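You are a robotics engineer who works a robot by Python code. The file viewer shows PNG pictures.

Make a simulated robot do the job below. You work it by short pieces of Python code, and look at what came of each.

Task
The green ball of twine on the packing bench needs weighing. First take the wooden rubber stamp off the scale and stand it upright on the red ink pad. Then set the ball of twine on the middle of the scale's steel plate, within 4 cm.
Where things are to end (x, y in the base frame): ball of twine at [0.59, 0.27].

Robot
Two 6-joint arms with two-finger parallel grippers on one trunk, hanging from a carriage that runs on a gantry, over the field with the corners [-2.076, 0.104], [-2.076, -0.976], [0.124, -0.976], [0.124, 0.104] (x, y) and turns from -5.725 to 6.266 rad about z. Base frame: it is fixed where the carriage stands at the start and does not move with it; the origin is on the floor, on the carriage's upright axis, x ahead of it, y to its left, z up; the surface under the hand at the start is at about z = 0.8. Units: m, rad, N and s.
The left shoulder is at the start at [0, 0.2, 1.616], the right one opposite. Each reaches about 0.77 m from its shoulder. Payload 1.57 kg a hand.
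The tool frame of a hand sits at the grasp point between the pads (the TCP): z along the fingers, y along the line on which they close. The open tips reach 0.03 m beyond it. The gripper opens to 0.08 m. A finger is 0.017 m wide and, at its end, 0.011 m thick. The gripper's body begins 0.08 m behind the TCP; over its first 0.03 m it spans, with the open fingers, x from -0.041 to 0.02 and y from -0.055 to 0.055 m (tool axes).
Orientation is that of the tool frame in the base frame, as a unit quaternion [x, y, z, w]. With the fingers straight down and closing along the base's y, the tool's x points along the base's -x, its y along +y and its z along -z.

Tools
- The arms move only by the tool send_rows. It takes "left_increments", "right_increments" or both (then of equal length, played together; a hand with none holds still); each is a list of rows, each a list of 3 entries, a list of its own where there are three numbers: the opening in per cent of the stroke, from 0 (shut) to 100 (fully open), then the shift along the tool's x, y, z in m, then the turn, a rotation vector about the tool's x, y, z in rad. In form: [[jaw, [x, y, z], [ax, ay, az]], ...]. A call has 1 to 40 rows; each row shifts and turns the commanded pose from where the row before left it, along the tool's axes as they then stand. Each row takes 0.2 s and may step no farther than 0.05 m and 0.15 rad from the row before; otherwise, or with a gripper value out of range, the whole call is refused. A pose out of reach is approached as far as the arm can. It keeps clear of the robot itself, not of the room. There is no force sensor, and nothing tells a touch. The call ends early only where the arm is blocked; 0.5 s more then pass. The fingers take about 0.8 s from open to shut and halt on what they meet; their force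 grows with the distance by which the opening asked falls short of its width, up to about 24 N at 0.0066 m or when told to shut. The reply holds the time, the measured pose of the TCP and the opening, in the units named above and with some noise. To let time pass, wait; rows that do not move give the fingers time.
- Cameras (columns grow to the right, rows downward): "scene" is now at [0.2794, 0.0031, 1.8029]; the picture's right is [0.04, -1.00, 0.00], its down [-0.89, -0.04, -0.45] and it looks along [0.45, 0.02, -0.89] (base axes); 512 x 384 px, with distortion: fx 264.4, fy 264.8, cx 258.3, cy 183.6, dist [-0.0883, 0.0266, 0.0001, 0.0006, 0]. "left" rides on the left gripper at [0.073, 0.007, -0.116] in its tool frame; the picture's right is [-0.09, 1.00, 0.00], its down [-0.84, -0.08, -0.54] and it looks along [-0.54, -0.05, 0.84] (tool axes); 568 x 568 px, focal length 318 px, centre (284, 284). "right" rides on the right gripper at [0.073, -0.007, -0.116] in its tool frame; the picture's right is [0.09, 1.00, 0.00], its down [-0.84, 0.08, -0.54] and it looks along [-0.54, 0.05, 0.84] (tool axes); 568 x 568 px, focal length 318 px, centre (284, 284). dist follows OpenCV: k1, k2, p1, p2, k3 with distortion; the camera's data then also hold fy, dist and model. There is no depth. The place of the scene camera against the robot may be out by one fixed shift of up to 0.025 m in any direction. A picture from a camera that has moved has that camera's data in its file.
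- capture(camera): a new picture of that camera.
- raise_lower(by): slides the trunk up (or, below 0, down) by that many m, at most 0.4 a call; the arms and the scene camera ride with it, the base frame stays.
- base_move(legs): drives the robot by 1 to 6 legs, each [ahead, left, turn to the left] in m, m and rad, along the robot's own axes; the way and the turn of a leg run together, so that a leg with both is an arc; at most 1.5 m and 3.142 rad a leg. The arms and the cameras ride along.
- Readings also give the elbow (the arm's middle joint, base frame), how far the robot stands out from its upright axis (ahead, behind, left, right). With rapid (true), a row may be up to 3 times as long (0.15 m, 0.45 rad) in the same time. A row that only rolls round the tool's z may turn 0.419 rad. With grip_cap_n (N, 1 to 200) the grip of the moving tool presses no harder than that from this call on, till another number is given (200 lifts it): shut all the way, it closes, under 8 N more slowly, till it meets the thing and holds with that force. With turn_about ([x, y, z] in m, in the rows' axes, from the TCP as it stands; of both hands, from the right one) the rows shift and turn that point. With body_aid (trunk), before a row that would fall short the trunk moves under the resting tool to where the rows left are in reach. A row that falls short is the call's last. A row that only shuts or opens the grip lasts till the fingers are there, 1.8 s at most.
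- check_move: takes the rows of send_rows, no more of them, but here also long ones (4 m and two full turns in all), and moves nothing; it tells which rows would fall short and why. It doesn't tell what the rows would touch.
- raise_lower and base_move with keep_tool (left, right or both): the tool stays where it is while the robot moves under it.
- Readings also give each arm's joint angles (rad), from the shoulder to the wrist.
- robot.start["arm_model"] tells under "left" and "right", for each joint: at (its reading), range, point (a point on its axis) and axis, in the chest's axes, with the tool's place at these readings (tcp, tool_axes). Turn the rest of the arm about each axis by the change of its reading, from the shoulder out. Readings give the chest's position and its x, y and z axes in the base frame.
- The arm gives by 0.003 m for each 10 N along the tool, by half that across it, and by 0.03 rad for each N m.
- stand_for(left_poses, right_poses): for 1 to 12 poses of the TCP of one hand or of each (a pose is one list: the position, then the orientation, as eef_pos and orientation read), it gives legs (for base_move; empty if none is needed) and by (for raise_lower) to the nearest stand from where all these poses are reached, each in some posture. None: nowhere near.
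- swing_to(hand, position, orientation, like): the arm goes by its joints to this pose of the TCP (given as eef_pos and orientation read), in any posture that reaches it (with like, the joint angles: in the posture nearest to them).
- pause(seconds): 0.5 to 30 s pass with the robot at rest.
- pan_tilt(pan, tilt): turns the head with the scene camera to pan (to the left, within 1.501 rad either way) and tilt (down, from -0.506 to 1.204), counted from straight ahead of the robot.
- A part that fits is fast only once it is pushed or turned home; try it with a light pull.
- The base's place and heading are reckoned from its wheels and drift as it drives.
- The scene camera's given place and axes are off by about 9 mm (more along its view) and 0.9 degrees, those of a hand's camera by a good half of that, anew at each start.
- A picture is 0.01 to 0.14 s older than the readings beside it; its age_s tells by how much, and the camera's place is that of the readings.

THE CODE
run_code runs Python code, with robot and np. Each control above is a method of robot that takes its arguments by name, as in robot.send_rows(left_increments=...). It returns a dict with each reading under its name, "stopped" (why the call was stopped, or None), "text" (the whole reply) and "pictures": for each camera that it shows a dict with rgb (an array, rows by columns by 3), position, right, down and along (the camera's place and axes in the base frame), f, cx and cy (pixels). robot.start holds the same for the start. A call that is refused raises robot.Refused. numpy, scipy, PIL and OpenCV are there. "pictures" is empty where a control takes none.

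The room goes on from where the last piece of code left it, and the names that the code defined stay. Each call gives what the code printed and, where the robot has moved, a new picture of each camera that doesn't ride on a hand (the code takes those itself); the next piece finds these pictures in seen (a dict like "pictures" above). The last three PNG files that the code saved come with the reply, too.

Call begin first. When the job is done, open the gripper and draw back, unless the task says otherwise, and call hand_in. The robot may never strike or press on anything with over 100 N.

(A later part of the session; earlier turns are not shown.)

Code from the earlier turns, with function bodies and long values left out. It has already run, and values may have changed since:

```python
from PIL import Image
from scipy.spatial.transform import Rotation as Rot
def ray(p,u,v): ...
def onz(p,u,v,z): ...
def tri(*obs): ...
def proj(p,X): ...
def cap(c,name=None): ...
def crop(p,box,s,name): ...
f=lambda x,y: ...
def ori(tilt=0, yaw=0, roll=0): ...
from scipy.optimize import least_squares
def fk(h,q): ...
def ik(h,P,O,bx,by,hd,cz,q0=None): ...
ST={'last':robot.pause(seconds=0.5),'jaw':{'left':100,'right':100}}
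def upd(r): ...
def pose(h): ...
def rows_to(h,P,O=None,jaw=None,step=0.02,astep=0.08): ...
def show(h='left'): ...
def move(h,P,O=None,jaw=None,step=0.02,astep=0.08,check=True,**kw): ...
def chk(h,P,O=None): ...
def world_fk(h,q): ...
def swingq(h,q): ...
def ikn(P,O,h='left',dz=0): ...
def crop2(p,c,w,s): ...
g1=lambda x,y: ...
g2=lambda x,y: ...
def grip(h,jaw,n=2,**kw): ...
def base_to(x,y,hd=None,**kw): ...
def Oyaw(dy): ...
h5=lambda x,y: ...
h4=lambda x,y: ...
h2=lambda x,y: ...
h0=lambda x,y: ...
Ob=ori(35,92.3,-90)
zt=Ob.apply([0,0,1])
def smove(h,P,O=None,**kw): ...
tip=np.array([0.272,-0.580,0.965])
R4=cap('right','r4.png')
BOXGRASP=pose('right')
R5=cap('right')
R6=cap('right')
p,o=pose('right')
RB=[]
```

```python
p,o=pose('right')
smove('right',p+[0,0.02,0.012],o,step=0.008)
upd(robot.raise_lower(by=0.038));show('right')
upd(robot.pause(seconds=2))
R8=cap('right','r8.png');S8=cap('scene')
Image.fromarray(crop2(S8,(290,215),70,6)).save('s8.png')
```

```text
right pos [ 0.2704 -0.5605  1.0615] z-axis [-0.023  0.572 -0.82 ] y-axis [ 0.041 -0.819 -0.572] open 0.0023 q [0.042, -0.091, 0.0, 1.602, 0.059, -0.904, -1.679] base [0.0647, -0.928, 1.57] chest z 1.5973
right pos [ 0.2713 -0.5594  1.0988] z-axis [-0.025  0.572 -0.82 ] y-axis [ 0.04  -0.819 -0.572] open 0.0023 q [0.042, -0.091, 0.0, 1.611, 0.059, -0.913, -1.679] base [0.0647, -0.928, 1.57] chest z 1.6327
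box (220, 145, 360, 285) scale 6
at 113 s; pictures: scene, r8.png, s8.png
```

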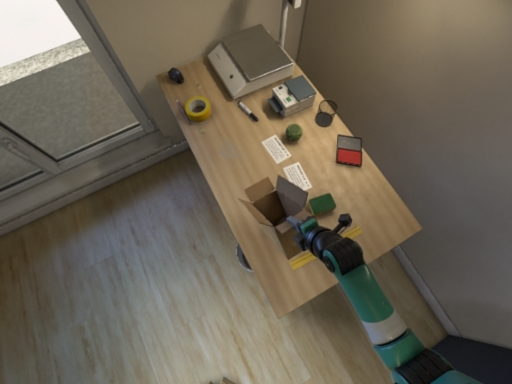

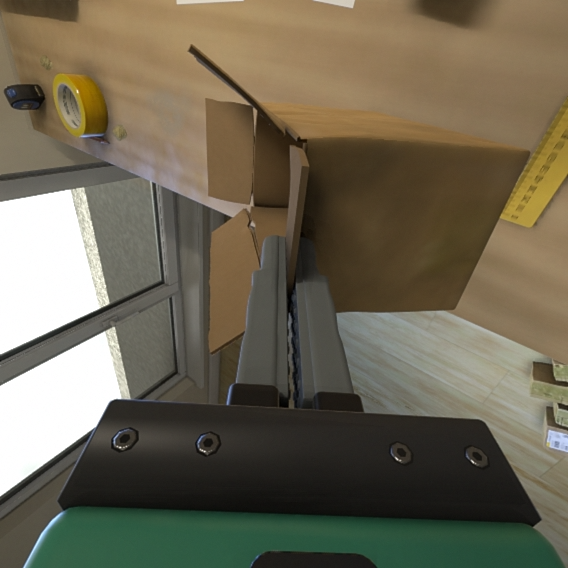

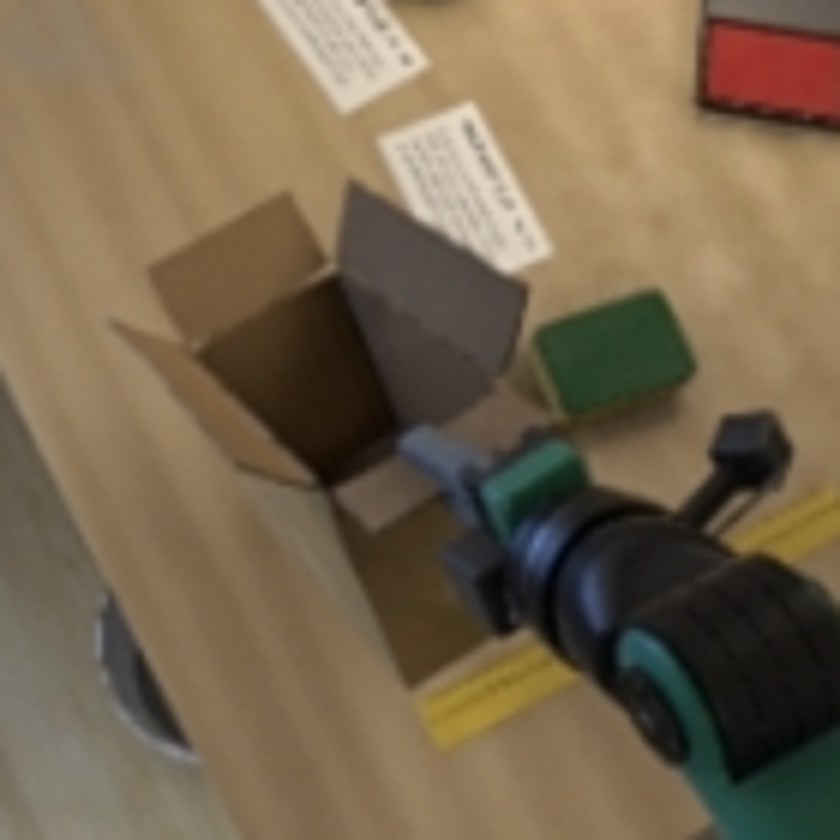

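```python
def toolcam(h):
    s=1 if h=='left' else -1
    q=cap(h);r=robot.capture(camera=h);q=r['pictures'][h]
    p=np.array(r[h+'_eef_pos']);o=Rot.from_quat(r[h+'_orientation']).inv()
    return dict(position=o.apply(q['position']-p),right=o.apply(q['right']),down=o.apply(q['down']),along=o.apply(q['along']),f=q['f'],cx=q['cx'],cy=q['cy'])
TC={h:toolcam(h) for h in ['left','right']};print(TC)
obs=[((388,123),(360,247),(79,96),(104,222)),((436,131),(394,266),(147,98),(160,211)),((491,142),(432,290),(213,103),(216,206)),((529,152),(457,310),(256,108),(252,205))]
def res(v):
    xp,xm,y0,zh,H,L=v[:6];out=[]
    for ph,ob in zip(v[6:],obs):
        for X,uv in zip([(xp,y0+H*np.sin(ph),zh+H*np.cos(ph)),(xm,y0+H*np.sin(ph),zh+H*np.cos(ph)),(xp,y0-L*np.cos(ph),zh+L*np.sin(ph)),(xm,y0-L*np.cos(ph),zh+L*np.sin(ph))],ob):
            out+=list(proj(TC['right'],X)-uv)
    out+=list(proj(TC['right'],(xp,y0,zh))-(298,140));out.append((L-0.195)*1000)
    return out
s=least_squares(res,[0.05,-0.05,0,0.045,0.13,0.195,0.6,0.8,1.1,1.3]);print(s.x[:6].round(4),np.degrees(s.x[6:]).round(1),np.abs(s.fun).max())
```

```text
Traceback (most recent call last):
  File "code31", line 7, in <module>
    TC={h:toolcam(h) for h in ['left','right']};print(TC)
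          ~~~~~~~^^^
  File "code31", line 5, in toolcam
    p=np.array(r[h+'_eef_pos']);o=Rot.from_quat(r[h+'_orientation']).inv()
               ~^^^^^^^^^^^^^^
KeyError: 'left_eef_pos'
at 113 s; pictures: none, as the robot has not moved
```

```python
def toolcam(h):
    q=cap(h);p,o=pose(h);o=o.inv()
    return dict(position=o.apply(q['position']-p),right=o.apply(q['right']),down=o.apply(q['down']),along=o.apply(q['along']),f=q['f'],cx=q['cx'],cy=q['cy'])
TC={h:toolcam(h) for h in ['left','right']};print(TC)
obs=[((388,123),(360,247),(79,96),(104,222)),((436,131),(394,266),(147,98),(160,211)),((491,142),(432,290),(213,103),(216,206)),((529,152),(457,310),(256,108),(252,205))]
def res(v):
    xp,xm,y0,zh,H,L=v[:6];out=[]
    for ph,ob in zip(v[6:],obs):
        for X,uv in zip([(xp,y0+H*np.sin(ph),zh+H*np.cos(ph)),(xm,y0+H*np.sin(ph),zh+H*np.cos(ph)),(xp,y0-L*np.cos(ph),zh+L*np.sin(ph)),(xm,y0-L*np.cos(ph),zh+L*np.sin(ph))],ob):
            out+=list(proj(TC['right'],X)-uv)
    out+=list(proj(TC['right'],(xp,y0,zh))-(298,140));out.append((L-0.195)*1000)
    return out
s=least_squares(res,[0.05,-0.05,0,0.045,0.13,0.195,0.6,0.8,1.1,1.3]);print(s.x[:6].round(4),np.degrees(s.x[6:]).round(1),np.abs(s.fun).max())
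```

```text
{'left': {'position': array([ 0.07456203,  0.00643013, -0.11630309]), 'right': array([-9.35232158e-02,  9.95624500e-01,  8.68299932e-04]), 'down': array([-0.83678395, -0.07812743, -0.54185568]), 'along': array([-0.53943443, -0.05139253,  0.84045307]), 'f': 318.2, 'cx': 284.0, 'cy': 284.0}, 'right': {'position': array([ 0.07237419, -0.00623684, -0.11726184]), 'right': array([9.25453729e-02, 9.95700352e-01, 9.65641598e-04]), 'down': array([-0.8367714 ,  0.07833611, -0.54191468]), 'along': array([-0.53969504,  0.0494635 ,  0.84046554]), 'f': 318.2, 'cx': 284.0, 'cy': 284.0}}
[ 0.0499 -0.0531  0.0018  0.0434  0.1287  0.195 ] [35.1 50.9 68.4 80.4] 4.421800171627837
at 113 s; pictures: none, as the robot has not moved
```

```python
def path_rows(h,poses,jaw=None):
    pp,oo=pose(h);rows=[];jaw=ST['jaw'][h] if jaw is None else jaw
    for p,o in poses:
        p=np.array(p,float);rows.append([jaw,oo.inv().apply(p-pp).tolist(),(oo.inv()*o).as_rotvec().tolist()]);pp,oo=p,o
    return rows
def follow(h,poses,jaw=None,**kw):
    rows=path_rows(h,poses,jaw)
    r=robot.check_move(**{h+'_increments':rows})
    if 'every row' not in r['text']:
        print(r['text'][:500]);raise RuntimeError('not in reach')
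    if jaw is not None: ST['jaw'][h]=jaw
    r=upd(robot.send_rows(**{h+'_increments':rows},**kw));show(h);return r
Pb,Obx=BOXGRASP
ey=np.array([np.cos(np.radians(92.6)),np.sin(np.radians(92.6)),0]);Dg=0.2335
def arc(a):
    a0=np.radians(56.5);a=np.radians(a)
    return Pb+ey*Dg*(np.sin(a0)-np.sin(a))+np.array([0,0,Dg*(np.cos(a)-np.cos(a0))])
for a in [11,25,40,56.5]: print(arc(a),ikn(arc(a),Obx,'right'))
smove('right',arc(11)+[0,0,0.015],Obx,step=0.012)
smove('right',arc(11),Obx,step=0.005)
```

```text
[ 0.26518836 -0.42819614  1.06013266] (array([ 0.02,  0.53,  0.  ,  0.53,  0.08, -0.45, -1.69]), 0.0)
[ 0.26764375 -0.48226788  1.04254558] (array([ 0.03,  0.27,  0.  ,  0.89,  0.07, -0.55, -1.69]), 0.0)
[ 0.26997584 -0.5336245   1.00979409] (array([ 0.04,  0.14,  0.  ,  0.92,  0.11, -0.45, -1.74]), 0.0)
[ 0.272  -0.5782  0.9598] (array([ 0.06,  0.19,  0.  ,  0.54,  0.45, -0.13, -2.1 ]), 0.0)
right pos [ 0.2638 -0.4282  1.0761] z-axis [-0.031  0.577 -0.816] y-axis [ 0.038 -0.815 -0.578] open 0.0023 q [0.016, 0.45, 0.0, 0.757, 0.07, -0.595, -1.676] base [0.0647, -0.928, 1.57] chest z 1.6328
right pos [ 0.2659 -0.4276  1.0623] z-axis [-0.025  0.582 -0.813] y-axis [ 0.038 -0.812 -0.583] open 0.0023 q [0.014, 0.515, 0.0, 0.564, 0.07, -0.461, -1.684] base [0.0647, -0.9281, 1.57] chest z 1.633
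at 118 s; pictures: scene
```

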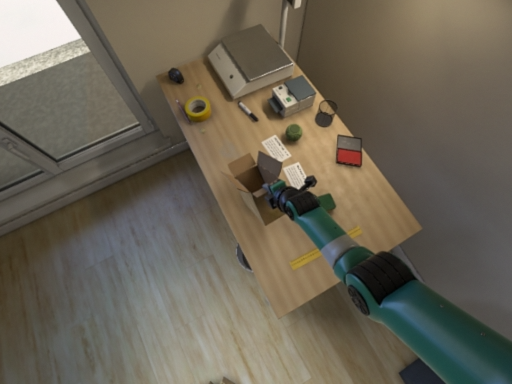

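```python
follow('right',[(arc(a),Obx) for a in np.linspace(11,56.5,24)[1:]])
R9=cap('right')
grip('right',100,5)
R10=cap('right')
Image.fromarray(np.hstack([R4['rgb'],R10['rgb']])).save('r10.png')
```

```text
right pos [ 0.2703 -0.5774  0.9613] z-axis [-0.024  0.581 -0.814] y-axis [ 0.043 -0.813 -0.581] open 0.0022 q [0.049, 0.178, 0.0, 0.555, 0.403, -0.127, -2.049] base [0.0646, -0.928, 1.57] chest z 1.633
right pos [ 0.2723 -0.5808  0.9589] z-axis [-0.023  0.569 -0.822] y-axis [ 0.041 -0.821 -0.569] open 0.0796 q [0.056, 0.19, 0.0, 0.531, 0.442, -0.127, -2.094] base [0.0647, -0.928, 1.57] chest z 1.6328
at 125 s; pictures: scene, r10.png
```

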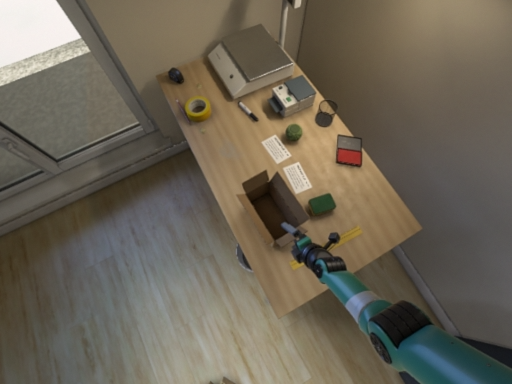

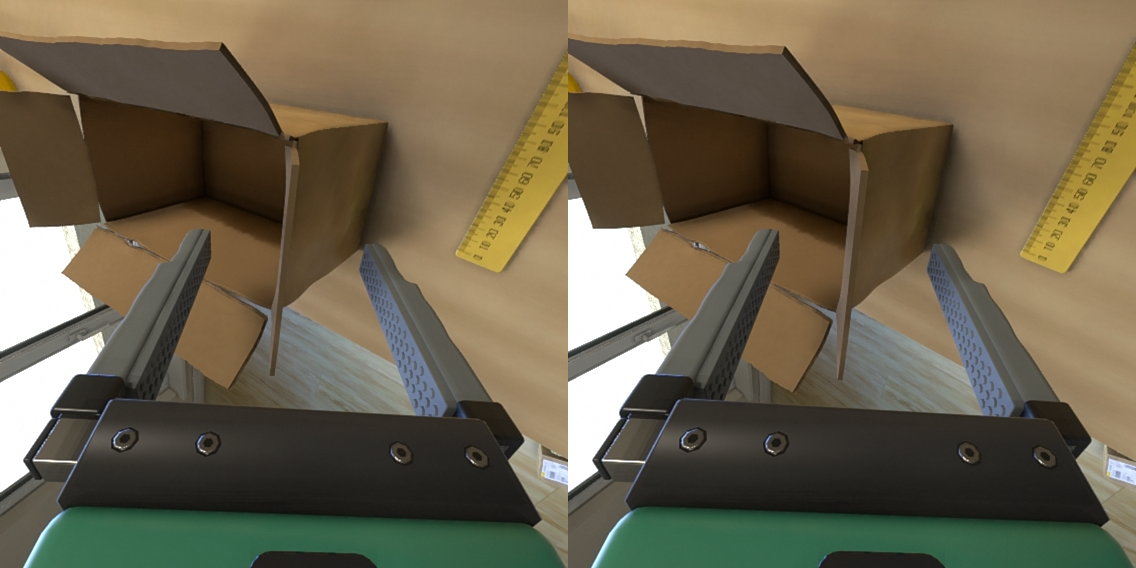

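```python
p,o=pose('right')
smove('right',p-0.09*o.apply([0,0,1]),o)
smove('right',[0.40,-0.70,1.0],ori(20,87,-90))
base_to(0.115,-0.90)
Or=ori(0,86.5,-90)
for P in [[0.43,-0.66,0.90],[0.43,-0.66,0.83],[0.24,-0.72,0.83],[0.24,-0.72,0.9]]:
    print(P,ikn(P,Or,'right',-0.08),ikn(P,Or,'right',-0.12))
```

```text
right pos [ 0.275  -0.6305  1.0322] z-axis [-0.023  0.569 -0.822] y-axis [ 0.041 -0.821 -0.569] open 0.0796 q [0.082, -0.243, 0.0, 1.456, 0.122, -0.613, -1.777] base [0.0647, -0.928, 1.57] chest z 1.6328
right pos [ 0.3996 -0.7009  0.9992] z-axis [ 0.021  0.346 -0.938] y-axis [-0.051 -0.937 -0.347] open 0.0796 q [0.716, -0.143, 0.0, 1.339, 0.267, -0.927, -2.361] base [0.0647, -0.928, 1.57] chest z 1.6328
left pos [-0.2888 -0.7225  1.118 ] z-axis [-0.375  0.595 -0.711] y-axis [-0.846 -0.533 -0.   ] open 0.0796 q [1.225, -0.436, 0.0, 1.864, 0.609, -0.866, -0.934] base [0.116, -0.904, 1.579] chest z 1.6339
[0.43, -0.66, 0.9] (array([ 0.44,  0.16,  0.  ,  0.84, -0.  , -0.96, -1.95]), 0.022) (array([ 0.44, -0.04,  0.  ,  1.2 ,  0.  , -0.96, -1.95]), 0.0533)
[0.43, -0.66, 0.83] (array([ 0.44,  0.36,  0.  ,  0.25,  0.  , -0.57, -1.95]), 0.0202) (array([ 0.44,  0.22,  0.  ,  0.68, -0.  , -0.91, -1.95]), 0.0)
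[0.24, -0.72, 0.83] (array([-0.4 ,  0.13,  0.  ,  0.56, -0.  , -0.69, -1.1 ]), 0.0) (array([-0.4 , -0.06,  0.  ,  1.04,  0.  , -0.96, -1.1 ]), 0.0057)
[0.24, -0.72, 0.9] (array([-0.4 , -0.17,  0.  ,  1.23,  0.  , -0.96, -1.1 ]), 0.0271) (array([-0.4 , -0.31,  0.  ,  1.49,  0.  , -0.96, -1.1 ]), 0.0504)
at 130 s; pictures: scene
```

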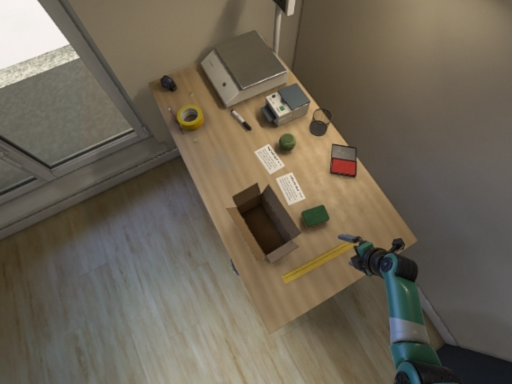

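```python
Or=ori(0,86.5,-90)
for P in [[0.40,-0.657,0.83],[0.205,-0.72,0.83]]:
    print(P,ikn(P,Or,'right',-0.10),ikn(P,Or,'right',-0.11))
smove('right',[0.40,-0.657,0.935],Or)
R11=cap('right')
upd(robot.raise_lower(by=-0.06));show('right')
R12=cap('right')
Image.fromarray(np.hstack([R11['rgb'],R12['rgb']])).save('r12.png')
```

```text
[0.4, -0.657, 0.83] (array([ 0.33,  0.38,  0.  ,  0.25, -0.  , -0.63, -1.84]), 0.0008) (array([ 0.33,  0.24,  0.  ,  0.59, -0.  , -0.83, -1.84]), 0.0)
[0.205, -0.72, 0.83] (array([-0.56,  0.08,  0.  ,  0.78, -0.  , -0.86, -0.95]), 0.0) (array([-0.56,  0.03,  0.  ,  0.9 , -0.  , -0.93, -0.95]), 0.0)
right pos [ 0.3986 -0.6561  0.9364] z-axis [ 0.  0. -1.] y-axis [-0.058 -0.998  0.   ] open 0.0796 q [0.332, 0.276, 0.0, 0.508, 0.003, -0.785, -1.841] base [0.1161, -0.904, 1.579] chest z 1.6339
right pos [ 0.3998 -0.6562  0.875 ] z-axis [-0.002  0.    -1.   ] y-axis [-0.06  -0.998  0.   ] open 0.0796 q [0.333, 0.265, 0.0, 0.531, 0.003, -0.798, -1.843] base [0.1161, -0.904, 1.579] chest z 1.5732
at 134 s; pictures: scene, r12.png
```

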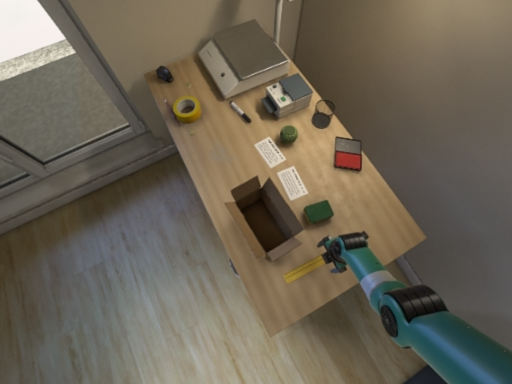

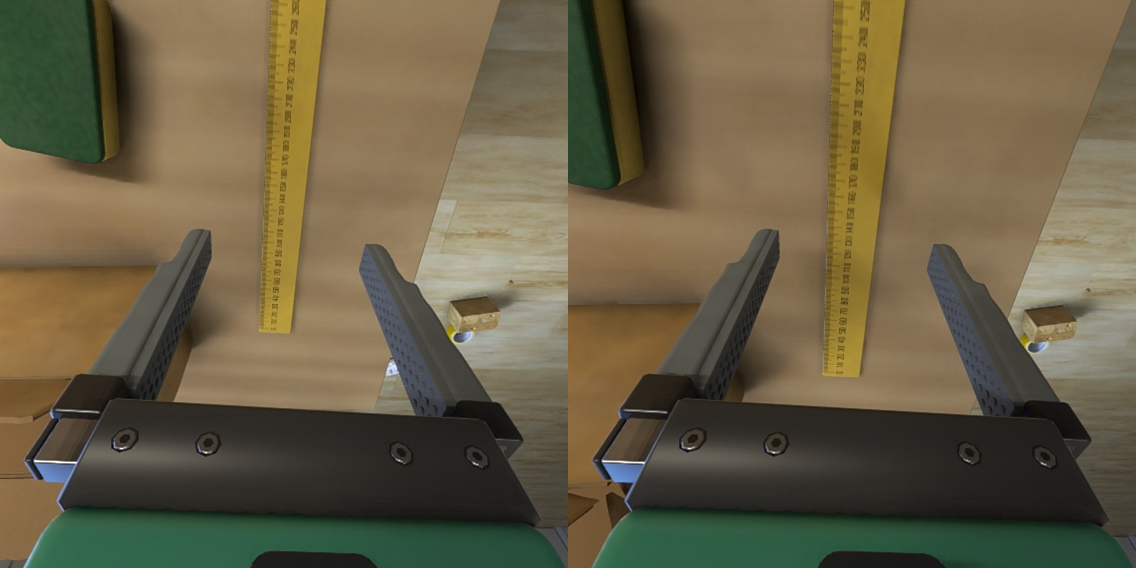

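```python
for P_,a in [(R11,[(259,331),(291,333),(271,0),(326,0)]),(R12,[(254,376),(292,377),(265,0),(337,0)])]:
    print([onz(P_,*uv,0.802).round(4) for uv in a])
print(tri((R11,259,331),(R12,254,376)),tri((R11,291,333),(R12,292,377)))
print('front edge',onz(R11,376,411,0.8),onz(R12,404,414,0.8))
upd(robot.raise_lower(by=-0.035));show('right')
```

```text
[array([ 0.2526, -0.6367,  0.802 ]), array([ 0.2509, -0.6698,  0.802 ]), array([ 0.5109, -0.6467,  0.802 ]), array([ 0.5119, -0.6792,  0.802 ])]
[array([ 0.2532, -0.6373,  0.802 ]), array([ 0.2529, -0.6706,  0.802 ]), array([ 0.5018, -0.6472,  0.802 ]), array([ 0.5029, -0.6795,  0.802 ])]
(array([ 0.2505, -0.6368,  0.7997]), [0.0003, 0.0003]) (array([ 0.2446, -0.6707,  0.795 ]), [0.0004, 0.0004])
front edge [ 0.1218086  -0.78337644  0.8       ] [ 0.20054852 -0.78273162  0.8       ]
right pos [ 0.3996 -0.6568  0.84  ] z-axis [-0.002  0.    -1.   ] y-axis [-0.06  -0.998  0.   ] open 0.0796 q [0.333, 0.272, 0.0, 0.52, 0.003, -0.794, -1.843] base [0.1161, -0.904, 1.579] chest z 1.5389
at 135 s; pictures: scene
```

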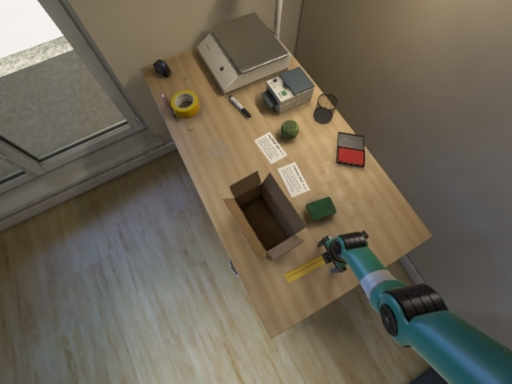

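```python
RULER0=dict(center=np.array([0.407,-0.6575]),yaw=-2.1,base=ST['last']['robot x, y, heading'])
upd(robot.raise_lower(by=-0.015,keep_tool='right'));show('right')
Or=ori(0,87.9,-90)
smove('right',[0.405,-0.657,0.839],Or,jaw=62)
grip('right',62,2)
def step(h,dw,n=1,pad=1):
    p,o=pose(h);d=o.inv().apply(np.array(dw,float)/n).tolist();j=ST['jaw'][h]
    r=upd(robot.send_rows(**{h+'_increments':[[j,d,[0,0,0]]]*n+[[j,[0,0,0],[0,0,0]]]*pad}));return pose(h)[0]
z=pose('right')[0][2];zc=z
for i in range(8):
    p=step('right',[0,0,-0.0015]);zc-=0.0015;print(i,p,round(zc,4))
    if p[2]-zc>0.002 or zc<0.8285: break
R13=cap('right','r13.png')
```

```text
right pos [ 0.4008 -0.6573  0.843 ] z-axis [-0.002  0.    -1.   ] y-axis [-0.06  -0.998  0.   ] open 0.0796 q [0.333, 0.178, 0.0, 0.764, 0.003, -0.942, -1.841] base [0.1161, -0.904, 1.579] chest z 1.524
right pos [ 0.4035 -0.6566  0.8375] z-axis [-0.002 -0.002 -1.   ] y-axis [-0.044 -0.999  0.002] open 0.0497 q [0.349, 0.204, 0.0, 0.696, 0.003, -0.904, -1.876] base [0.1161, -0.904, 1.579] chest z 1.524
right pos [ 0.4034 -0.6564  0.8376] z-axis [-0.002 -0.002 -1.   ] y-axis [-0.042 -0.999  0.002] open 0.0497 q [0.349, 0.204, 0.0, 0.698, 0.003, -0.904, -1.876] base [0.1161, -0.904, 1.579] chest z 1.524
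0 [ 0.4051 -0.6572  0.8357] 0.8361
1 [ 0.4039 -0.657   0.8335] 0.8346
2 [ 0.4037 -0.6569  0.8333] 0.8331
3 [ 0.4044 -0.6573  0.8296] 0.8316
4 [ 0.4045 -0.6569  0.83  ] 0.8301
5 [ 0.4045 -0.6567  0.8299] 0.8286
6 [ 0.4045 -0.6567  0.8299] 0.8271
at 142 s; pictures: scene, r13.png
```

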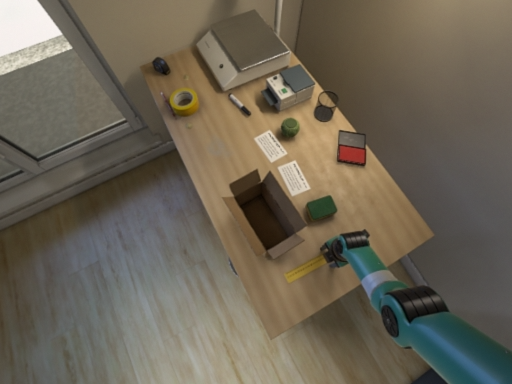

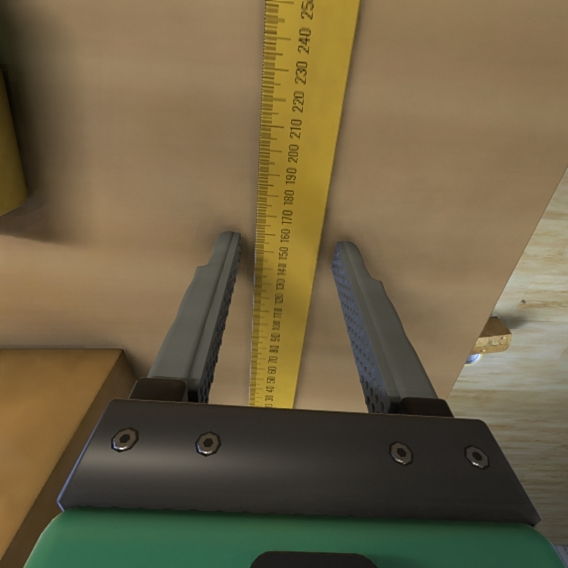

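```python
print(step('right',[0,0,0.0025]))
if pose('right')[0][2]>0.8312: print(step('right',[0,0,-0.0015]))
grip('right',0,6,grip_cap_n=15)
R14=cap('right')
print(step('right',[0,0,0.008],n=3))
show('right')
R15=cap('right')
Image.fromarray(np.hstack([R14['rgb'],R15['rgb']])).save('r15.png')
```

```text
[ 0.4045 -0.6567  0.8299]
STOPPED stopped in row 1 (right hand): the arm was blocked; the commanded pose is now the measured one
right pos [ 0.4043 -0.6558  0.8299] z-axis [-0.    -0.002 -1.   ] y-axis [-0.04  -0.999  0.002] open 0.0338 q [0.347, 0.26, 0.0, 0.56, 0.002, -0.82, -1.874] base [0.1161, -0.904, 1.579] chest z 1.5239
[ 0.4064 -0.6554  0.8371]
right pos [ 0.4064 -0.6554  0.8371] z-axis [ 0.  0. -1.] y-axis [-0.04  -0.999  0.   ] open 0.0334 q [0.347, 0.204, 0.0, 0.703, 0.0, -0.906, -1.874] base [0.1161, -0.904, 1.579] chest z 1.524
at 145 s; pictures: scene, r15.png
```

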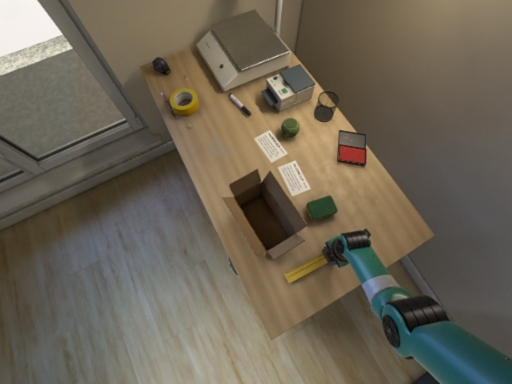

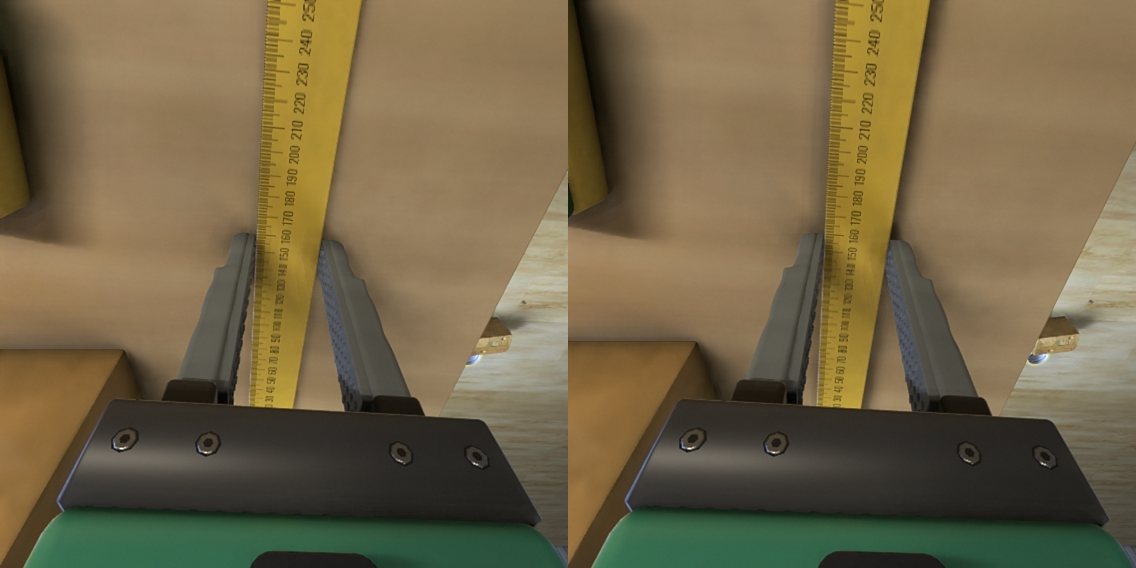

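```python
RULERGRASP=(np.array([0.4043,-0.6558,0.830]),pose('right')[1])
upd(robot.raise_lower(by=0.004,keep_tool='right'))
Or2=ori(0,90,-90)
smove('right',[0.38,-0.70,0.835],Or2,step=0.01)
smove('right',[0.21,-0.705,0.834],Or2,step=0.012)
R16=cap('right','r16.png')
```

```text
right pos [ 0.3768 -0.7014  0.8358] z-axis [ 0.002  0.002 -1.   ] y-axis [-0.004 -1.    -0.002] open 0.0334 q [0.298, 0.01, 0.0, 0.934, -0.002, -0.944, -1.864] base [0.1161, -0.904, 1.579] chest z 1.5284
right pos [ 0.2118 -0.7053  0.8341] z-axis [-0.006 -0.004 -1.   ] y-axis [ 0.    -1.     0.004] open 0.0334 q [-0.485, 0.072, 0.0, 0.848, 0.009, -0.92, -1.087] base [0.1161, -0.904, 1.579] chest z 1.5284
at 152 s; pictures: scene, r16.png
```

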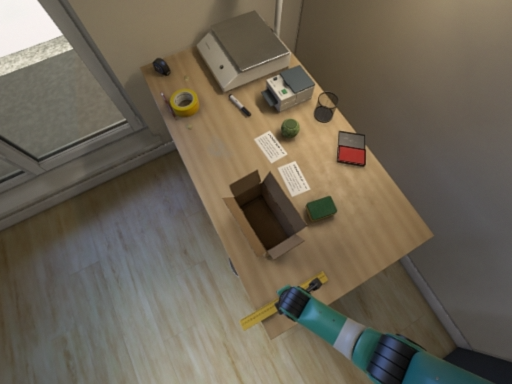

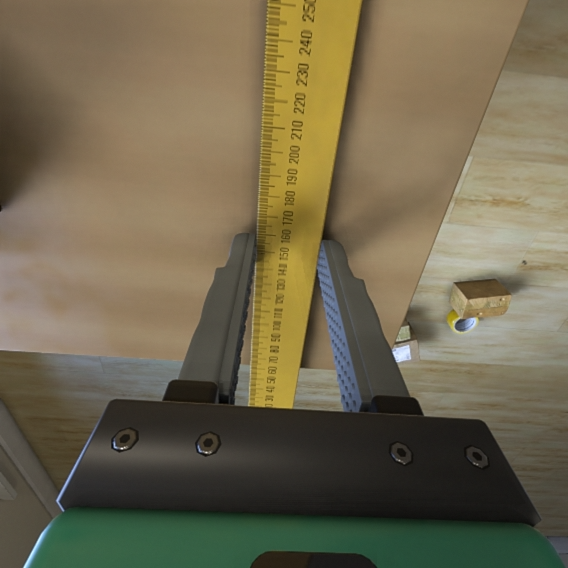

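```python
print(step('right',[0,0,-0.0035],n=2))
RULEREDGE=pose('right')
grip('right',65,4)
upd(robot.raise_lower(by=0.10));show('right')
R17=cap('right','r17.png')
smove('right',[0.25,-0.72,1.03],ori(28,90,-90))
swingq('right',[0,-0.3,0,2.05,0,-0.75,0])
base_to(-0.45,-0.905)
base_to(-0.45,-0.905,0)
upd(robot.pan_tilt(pan=0.3,tilt=1.0))
```

```text
[ 0.2114 -0.7042  0.8308]
right pos [ 0.2113 -0.7042  0.8308] z-axis [-0.006 -0.002 -1.   ] y-axis [ 0.    -1.     0.002] open 0.0522 q [-0.487, 0.087, 0.0, 0.808, 0.009, -0.895, -1.086] base [0.1161, -0.904, 1.579] chest z 1.5284
right pos [ 0.211  -0.7041  0.9316] z-axis [-0.006 -0.004 -1.   ] y-axis [ 0.    -1.     0.004] open 0.0522 q [-0.487, 0.08, 0.0, 0.827, 0.009, -0.906, -1.086] base [0.1161, -0.904, 1.579] chest z 1.6261
right pos [ 0.2507 -0.7209  1.0308] z-axis [ 0.001  0.471 -0.882] y-axis [ 0.002 -0.882 -0.471] open 0.0522 q [-0.745, -0.476, 0.0, 1.693, -0.428, -0.892, -0.607] base [0.1161, -0.904, 1.579] chest z 1.626
to [ 0.316 -0.53   1.214]
right pos [ 0.3162 -0.5294  1.2153] z-axis [-0.001  0.84  -0.543] y-axis [-1.    -0.002 -0.001] open 0.0522 q [0.0, -0.297, 0.0, 2.049, -0.003, -0.754, 0.003] base [0.1161, -0.904, 1.579] chest z 1.626
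left pos [-0.8554 -0.7257  1.1127] z-axis [-0.38   0.591 -0.712] y-axis [-0.841 -0.541 -0.001] open 0.0796 q [1.225, -0.436, 0.0, 1.868, 0.609, -0.867, -0.932] base [-0.4498, -0.8979, 1.58] chest z 1.6269
left pos [-0.2727 -0.4999  1.113 ] z-axis [ 0.595  0.378 -0.71 ] y-axis [-0.537  0.843 -0.001] open 0.0796 q [1.225, -0.436, 0.0, 1.868, 0.609, -0.867, -0.932] base [-0.4414, -0.9041, 0.011] chest z 1.6259
at 170 s; pictures: scene, r17.png
```

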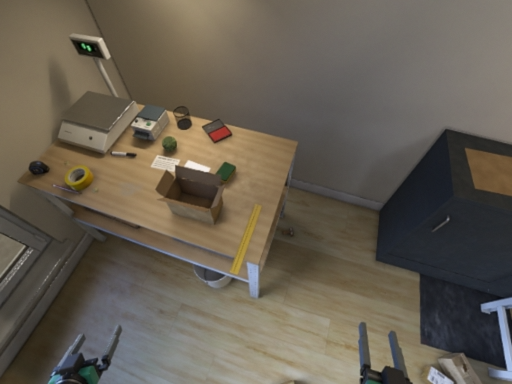

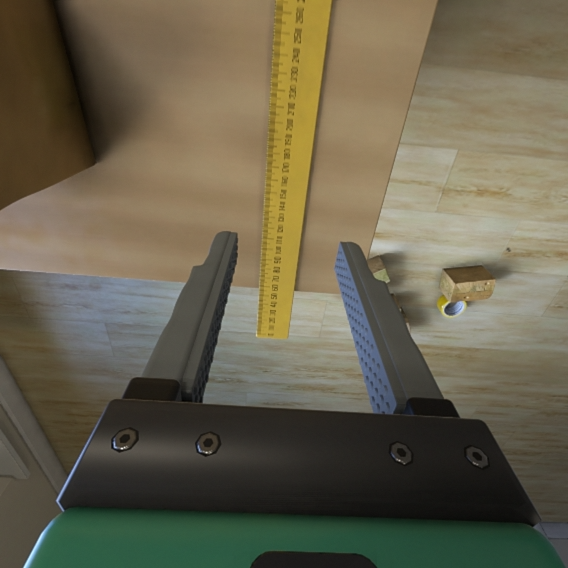

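```python
print('ruler end',onz(R17,256,337,0.802),onz(R17,288,339,0.802),'edge',onz(R17,230,283,0.8),onz(R17,320,293,0.8))
swingq('left',[0,-0.1,0,1.2,0,0.47,1.571])
p,o=pose('left')
upd(robot.raise_lower(by=float(0.87-p[2])));show()
Oh=ori(90,0,90)
smove('left',[-0.02,-0.704,0.87],Oh)
L8=cap('left')
smove('left',[-0.02,-0.704,0.802],Oh)
L9=cap('left')
Image.fromarray(np.hstack([L8['rgb'],L9['rgb']])).save('l9.png')
```

```text
ruler end [ 0.05870232 -0.68989024  0.802     ] [ 0.05889225 -0.72305795  0.802     ] edge [ 0.12173136 -0.66300024  0.8       ] [ 0.11806455 -0.74764856  0.8       ]
to [-0.026 -0.704  1.185]
left pos [-0.0254 -0.7045  1.1851] z-axis [1.    0.008 0.002] y-axis [ 0.002  0.002 -1.   ] open 0.0796 q [-0.003, -0.093, 0.0, 1.187, 0.007, 0.478, 1.562] base [-0.4414, -0.904, 0.011] chest z 1.6259
left pos [-0.0273 -0.7044  0.8702] z-axis [1.   0.01 0.  ] y-axis [-0.     0.002 -1.   ] open 0.0796 q [-0.003, -0.094, 0.0, 1.192, 0.007, 0.475, 1.562] base [-0.4414, -0.904, 0.011] chest z 1.3112
left pos [-0.0185 -0.704   0.8703] z-axis [ 1.    -0.004  0.   ] y-axis [0. 0. 1.] open 0.0796 q [0.009, -0.068, 0.0, 1.161, -0.045, 0.48, -1.529] base [-0.4414, -0.904, 0.011] chest z 1.3113
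left hand would fall short: row 6 (row 6: the arm is stretched; short by 0.005 m and 0.0 rad; the last pose is in reach with the trunk moved by -0.05 m; with body_aid the robot looks for a place from which the rows are in reach)
Traceback (most recent call last):
  File "code42", line 9, in <module>
    smove('left',[-0.02,-0.704,0.802],Oh)
    ~~~~~^^^^^^^^^^^^^^^^^^^^^^^^^^^^^^^^
  File "code25", line 5, in smove
    print(r['text'][:500]);raise RuntimeError('not in reach')
                           ^^^^^^^^^^^^^^^^^^^^^^^^^^^^^^^^^^
RuntimeError: not in reach
at 186 s; pictures: scene
```

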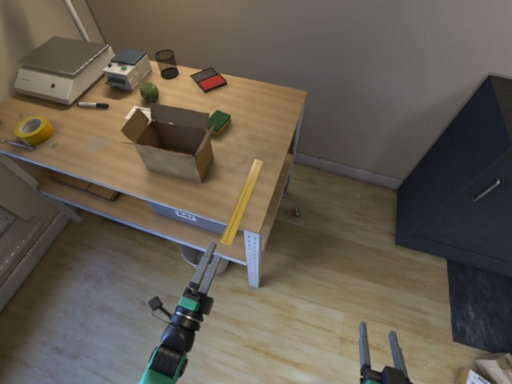

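```python
upd(robot.raise_lower(by=-0.08,keep_tool='left'))
base_to(-0.38,-0.904,keep_tool='left')
L8=cap('left')
smove('left',[0.0,-0.704,0.802],Oh)
L9=cap('left')
Image.fromarray(np.hstack([L8['rgb'],L9['rgb']])).save('l9.png')
```

```text
left pos [-0.0198 -0.7048  0.8701] z-axis [ 1.    -0.003  0.001] y-axis [-0.001 -0.003  1.   ] open 0.0796 q [0.019, -0.384, 0.0, 1.803, -0.215, 0.155, -1.36] base [-0.3897, -0.9072, 0.007] chest z 1.2309
left pos [ 4.00e-04 -7.03e-01  8.02e-01] z-axis [ 1.    -0.003  0.003] y-axis [-0.003 -0.001  1.   ] open 0.0796 q [0.023, -0.225, 0.0, 1.37, -0.086, 0.429, -1.494] base [-0.3896, -0.9072, 0.007] chest z 1.2309
at 191 s; pictures: scene, l9.png
```

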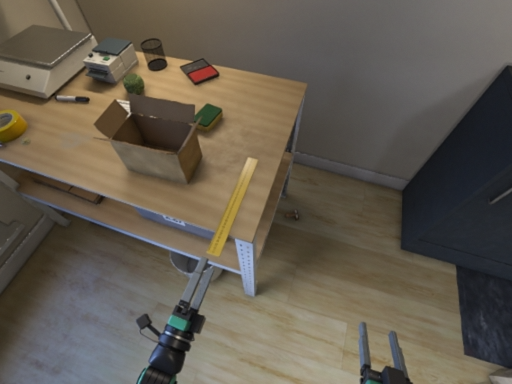

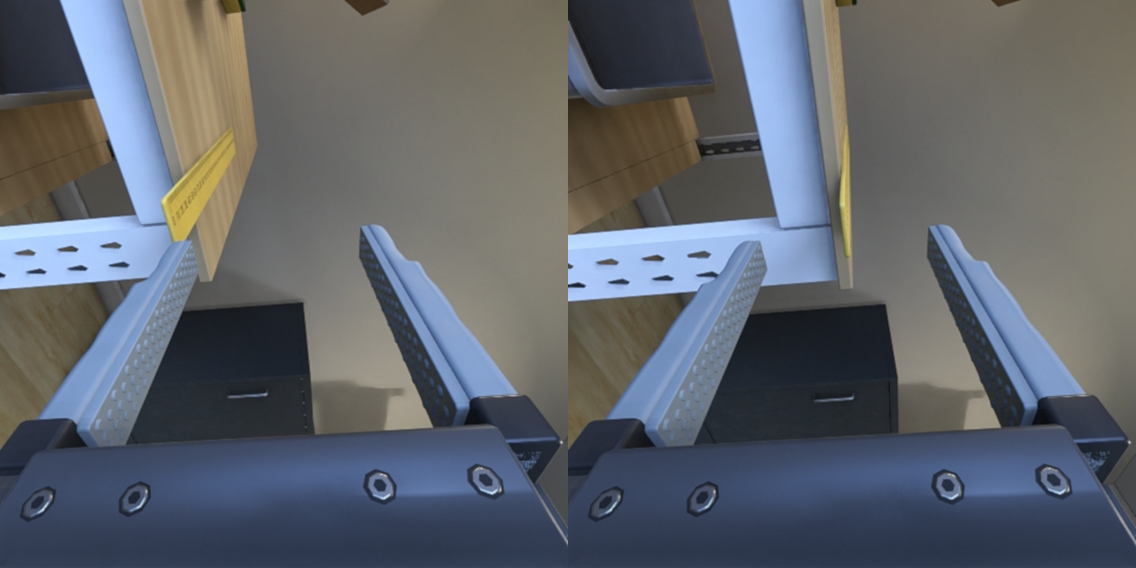

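```python
S9=seen['scene']
print('near-left',tri((L8,163,197),(L9,274,204)),tri((L8,163,197),(L9,274,204),(S9,208,253)))
print('near-right',tri((L9,279,257),(S9,219,257)))
print('far-left',tri((L8,232,128),(L9,277,126)),tri((L8,232,128),(L9,277,126),(S9,248,158)))
print([onz(S9,*uv,0.802).round(4) for uv in [(208,253),(219,257),(248,158),(257,159),(253,243),(307,84)]])
smove('left',[0.045,-0.706,0.802],Oh,step=0.01)
L10=cap('left','l10.png');S10=cap('scene')
Image.fromarray(crop2(S10,proj(S10,[0.06,-0.705,0.8]),45,8)).save('s10.png')
```

```text
near-left (array([ 0.0627, -0.6871,  0.7963]), [0.0005, 0.0005]) (array([ 0.0595, -0.69  ,  0.7954]), [0.0045, 0.0034, 0.0079])
near-right (array([ 0.0575, -0.7233,  0.7945]), [0.004, 0.004])
far-left (array([ 0.4053, -0.688 ,  0.7924]), [0.0008, 0.0008]) (array([ 0.3683, -0.6873,  0.7943]), [0.0045, 0.0045, 0.0075])
[array([ 0.0543, -0.6995,  0.802 ]), array([ 0.0535, -0.7286,  0.802 ]), array([ 0.3592, -0.6972,  0.802 ]), array([ 0.3638, -0.7241,  0.802 ]), array([ 0.1123, -0.7952,  0.802 ]), array([ 0.7638, -0.7929,  0.802 ])]
left pos [ 0.0457 -0.7061  0.8017] z-axis [ 1.     0.004 -0.006] y-axis [0.006 0.002 1.   ] open 0.0796 q [-0.009, -0.086, 0.0, 1.244, 0.003, 0.407, -1.574] base [-0.3896, -0.9072, 0.007] chest z 1.2309
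box (166, 206, 256, 296) scale 8
at 193 s; pictures: scene, l10.png, s10.png
```

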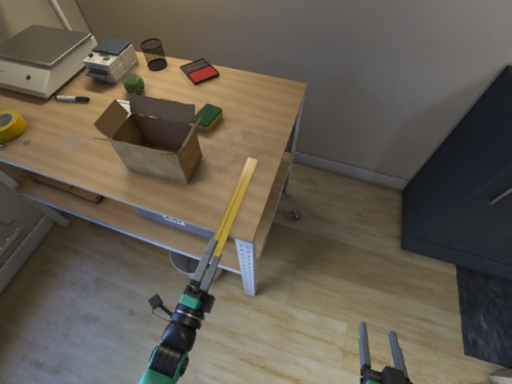

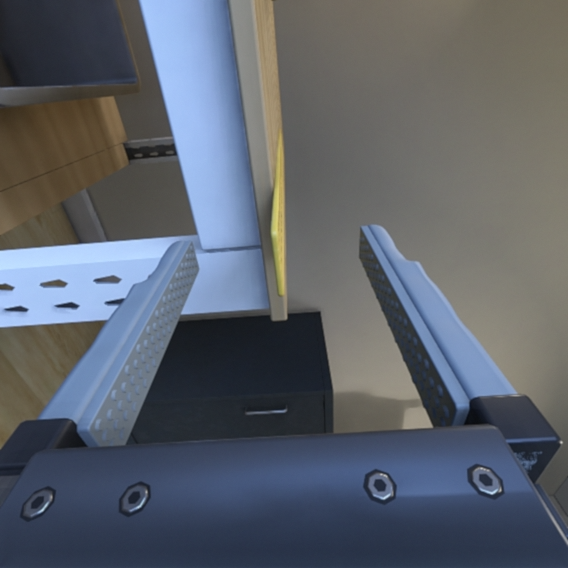

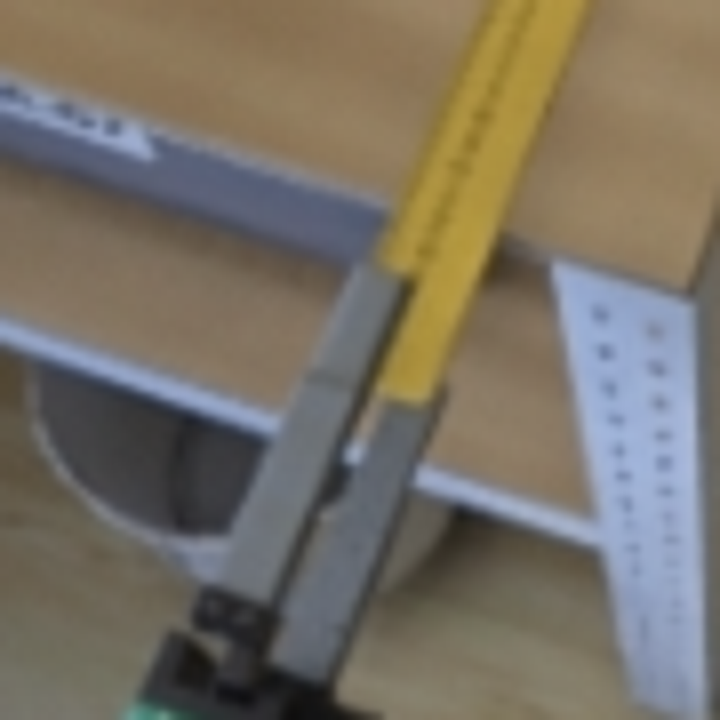

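```python
smove('left',[0.073,-0.706,0.8015],Oh,step=0.008)
RULERSIDE=(pose('left'),ST['last']['robot x, y, heading'],ST['last']['chest position'])
grip('left',20,4)
L11=cap('left')
grip('left',0,5,grip_cap_n=200)
print(step('left',[0,0,0.03],n=6));show()
L12=cap('left')
Image.fromarray(np.hstack([L11['rgb'],L12['rgb']])).save('l12.png')
```

```text
left pos [ 0.0737 -0.706   0.8013] z-axis [ 1.    -0.004  0.006] y-axis [-0.006 -0.002  1.   ] open 0.0796 q [0.002, 0.014, 0.0, 1.126, -0.035, 0.438, -1.541] base [-0.3896, -0.9072, 0.007] chest z 1.2309
left pos [ 0.0734 -0.7063  0.8011] z-axis [ 1.    -0.004  0.006] y-axis [-0.006 -0.002  1.   ] open 0.0159 q [0.0, 0.012, 0.0, 1.127, -0.031, 0.436, -1.545] base [-0.3896, -0.9072, 0.007] chest z 1.2309
left pos [ 0.0735 -0.7063  0.8013] z-axis [ 1.    -0.004  0.006] y-axis [-0.006 -0.002  1.   ] open 0.0025 q [0.0, 0.012, 0.0, 1.127, -0.031, 0.436, -1.545] base [-0.3896, -0.9072, 0.007] chest z 1.2309
[ 0.0724 -0.7069  0.8318]
left pos [ 0.0724 -0.7069  0.8318] z-axis [ 1.    -0.002 -0.   ] y-axis [-0.    -0.002  1.   ] open 0.0025 q [0.0, -0.045, 0.0, 1.339, -0.047, 0.281, -1.527] base [-0.3896, -0.9072, 0.007] chest z 1.2309
at 201 s; pictures: scene, l12.png
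```

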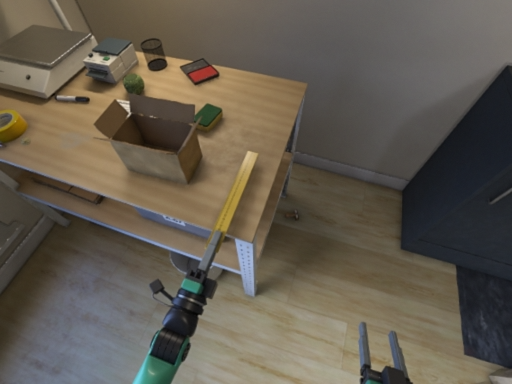

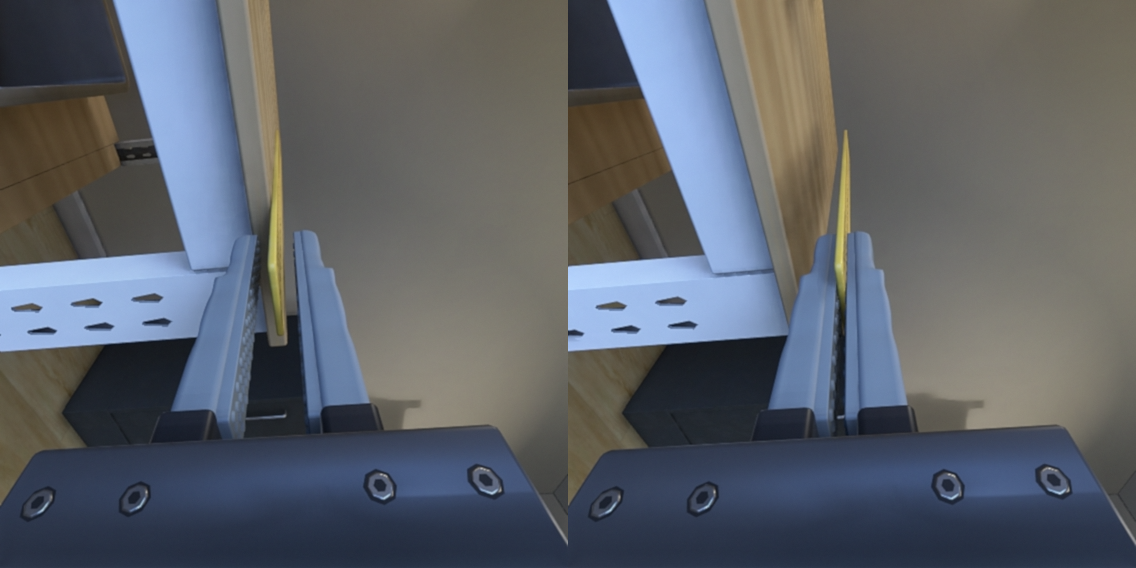

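```python
upd(robot.pause(seconds=20))
L13=cap('left');show()
Image.fromarray(np.hstack([crop2(L12,(280,220),110,3),crop2(L13,(280,220),110,3)])).save('l13.png')
upd(robot.raise_lower(by=0.2));upd(robot.raise_lower(by=0.2));show()
LR=0.297
def tipw():
    p,o=pose('left');return p+o.apply([0,0,LR])
print(tipw())
```

```text
left pos [ 0.0726 -0.707   0.8319] z-axis [ 1.    -0.004  0.006] y-axis [-0.006 -0.002  1.   ] open 0.0025 q [0.0, -0.045, 0.0, 1.337, -0.047, 0.283, -1.527] base [-0.3896, -0.9072, 0.007] chest z 1.2309
box (170, 110, 390, 330) scale 3
box (170, 110, 390, 330) scale 3
left pos [ 0.0723 -0.7072  1.2316] z-axis [ 1.    -0.004  0.006] y-axis [-0.006 -0.002  1.   ] open 0.0025 q [-0.003, -0.051, 0.0, 1.354, -0.042, 0.269, -1.532] base [-0.3896, -0.9072, 0.007] chest z 1.6277
[ 0.36929228 -0.70838977  1.23338079]
at 227 s; pictures: scene, l13.png
```

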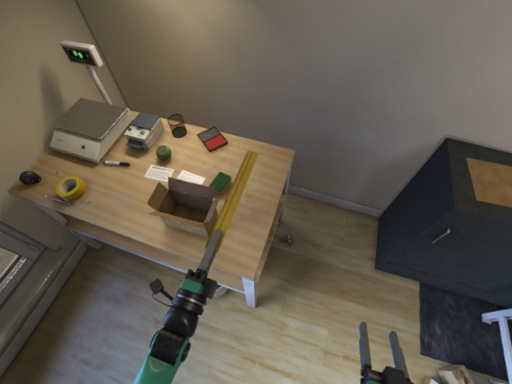

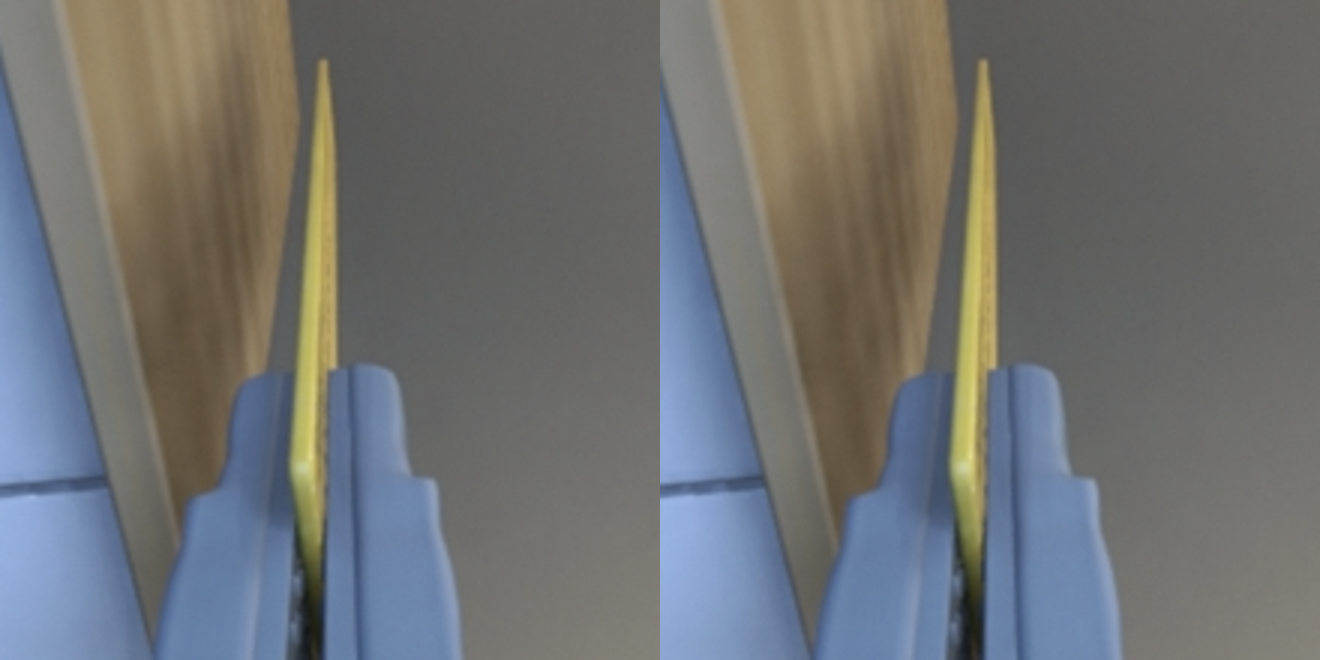

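```python
def rul(T,slant,yaw,roll=90):
    O=ori(slant,yaw,roll);return np.array(T)-O.apply([0,0,LR]),O
for T,sl in [([0.655,-0.853,0.008],20),([0.655,-0.853,0.008],22),([0.655,-0.853,0.008],25),([0.655,-0.853,0.05],25),([0.55,-0.88,0.006],10),([0.4,-0.92,0.006],-3),([0.25,-0.96,0.006],-18)]:
    P,O=rul(T,sl,14.8)
    print(T,sl,ik('left',P,O,0.124,-0.976,-80,1.0014,q0=[1.65,0.1,0,0.7,0,-0.3,-1.57]))
base_to(-0.75,-0.90)
```

```text
[0.655, -0.853, 0.008] 20 (array([ 1.66,  0.02,  0.  ,  0.68,  0.  , -0.35, -1.57]), 0.0)
[0.655, -0.853, 0.008] 22 (array([ 1.66, -0.  ,  0.  ,  0.66,  0.  , -0.27, -1.57]), 0.0)
[0.655, -0.853, 0.008] 25 (array([ 1.66, -0.02,  0.  ,  0.58,  0.  , -0.12, -1.57]), 0.0)
[0.655, -0.853, 0.05] 25 (array([ 1.66, -0.22,  0.  ,  1.1 ,  0.  , -0.44, -1.57]), 0.0)
[0.55, -0.88, 0.006] 10 (array([ 1.66, -0.15,  0.  ,  1.02,  0.  , -0.7 , -1.58]), 0.0)
[0.4, -0.92, 0.006] -3 (array([ 1.66, -0.28,  0.  ,  1.17, -0.  , -0.94, -1.57]), 0.0)
[0.25, -0.96, 0.006] -18 (array([ 1.66, -0.24,  0.  ,  0.91, -0.  , -0.96, -1.57]), 0.0113)
left pos [-0.2865 -0.7     1.231 ] z-axis [ 1.    -0.004  0.006] y-axis [-0.006 -0.002  1.   ] open 0.0025 q [-0.003, -0.051, 0.0, 1.356, -0.04, 0.269, -1.532] base [-0.7443, -0.9026, 0.013] chest z 1.6277
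at 229 s; pictures: scene
```

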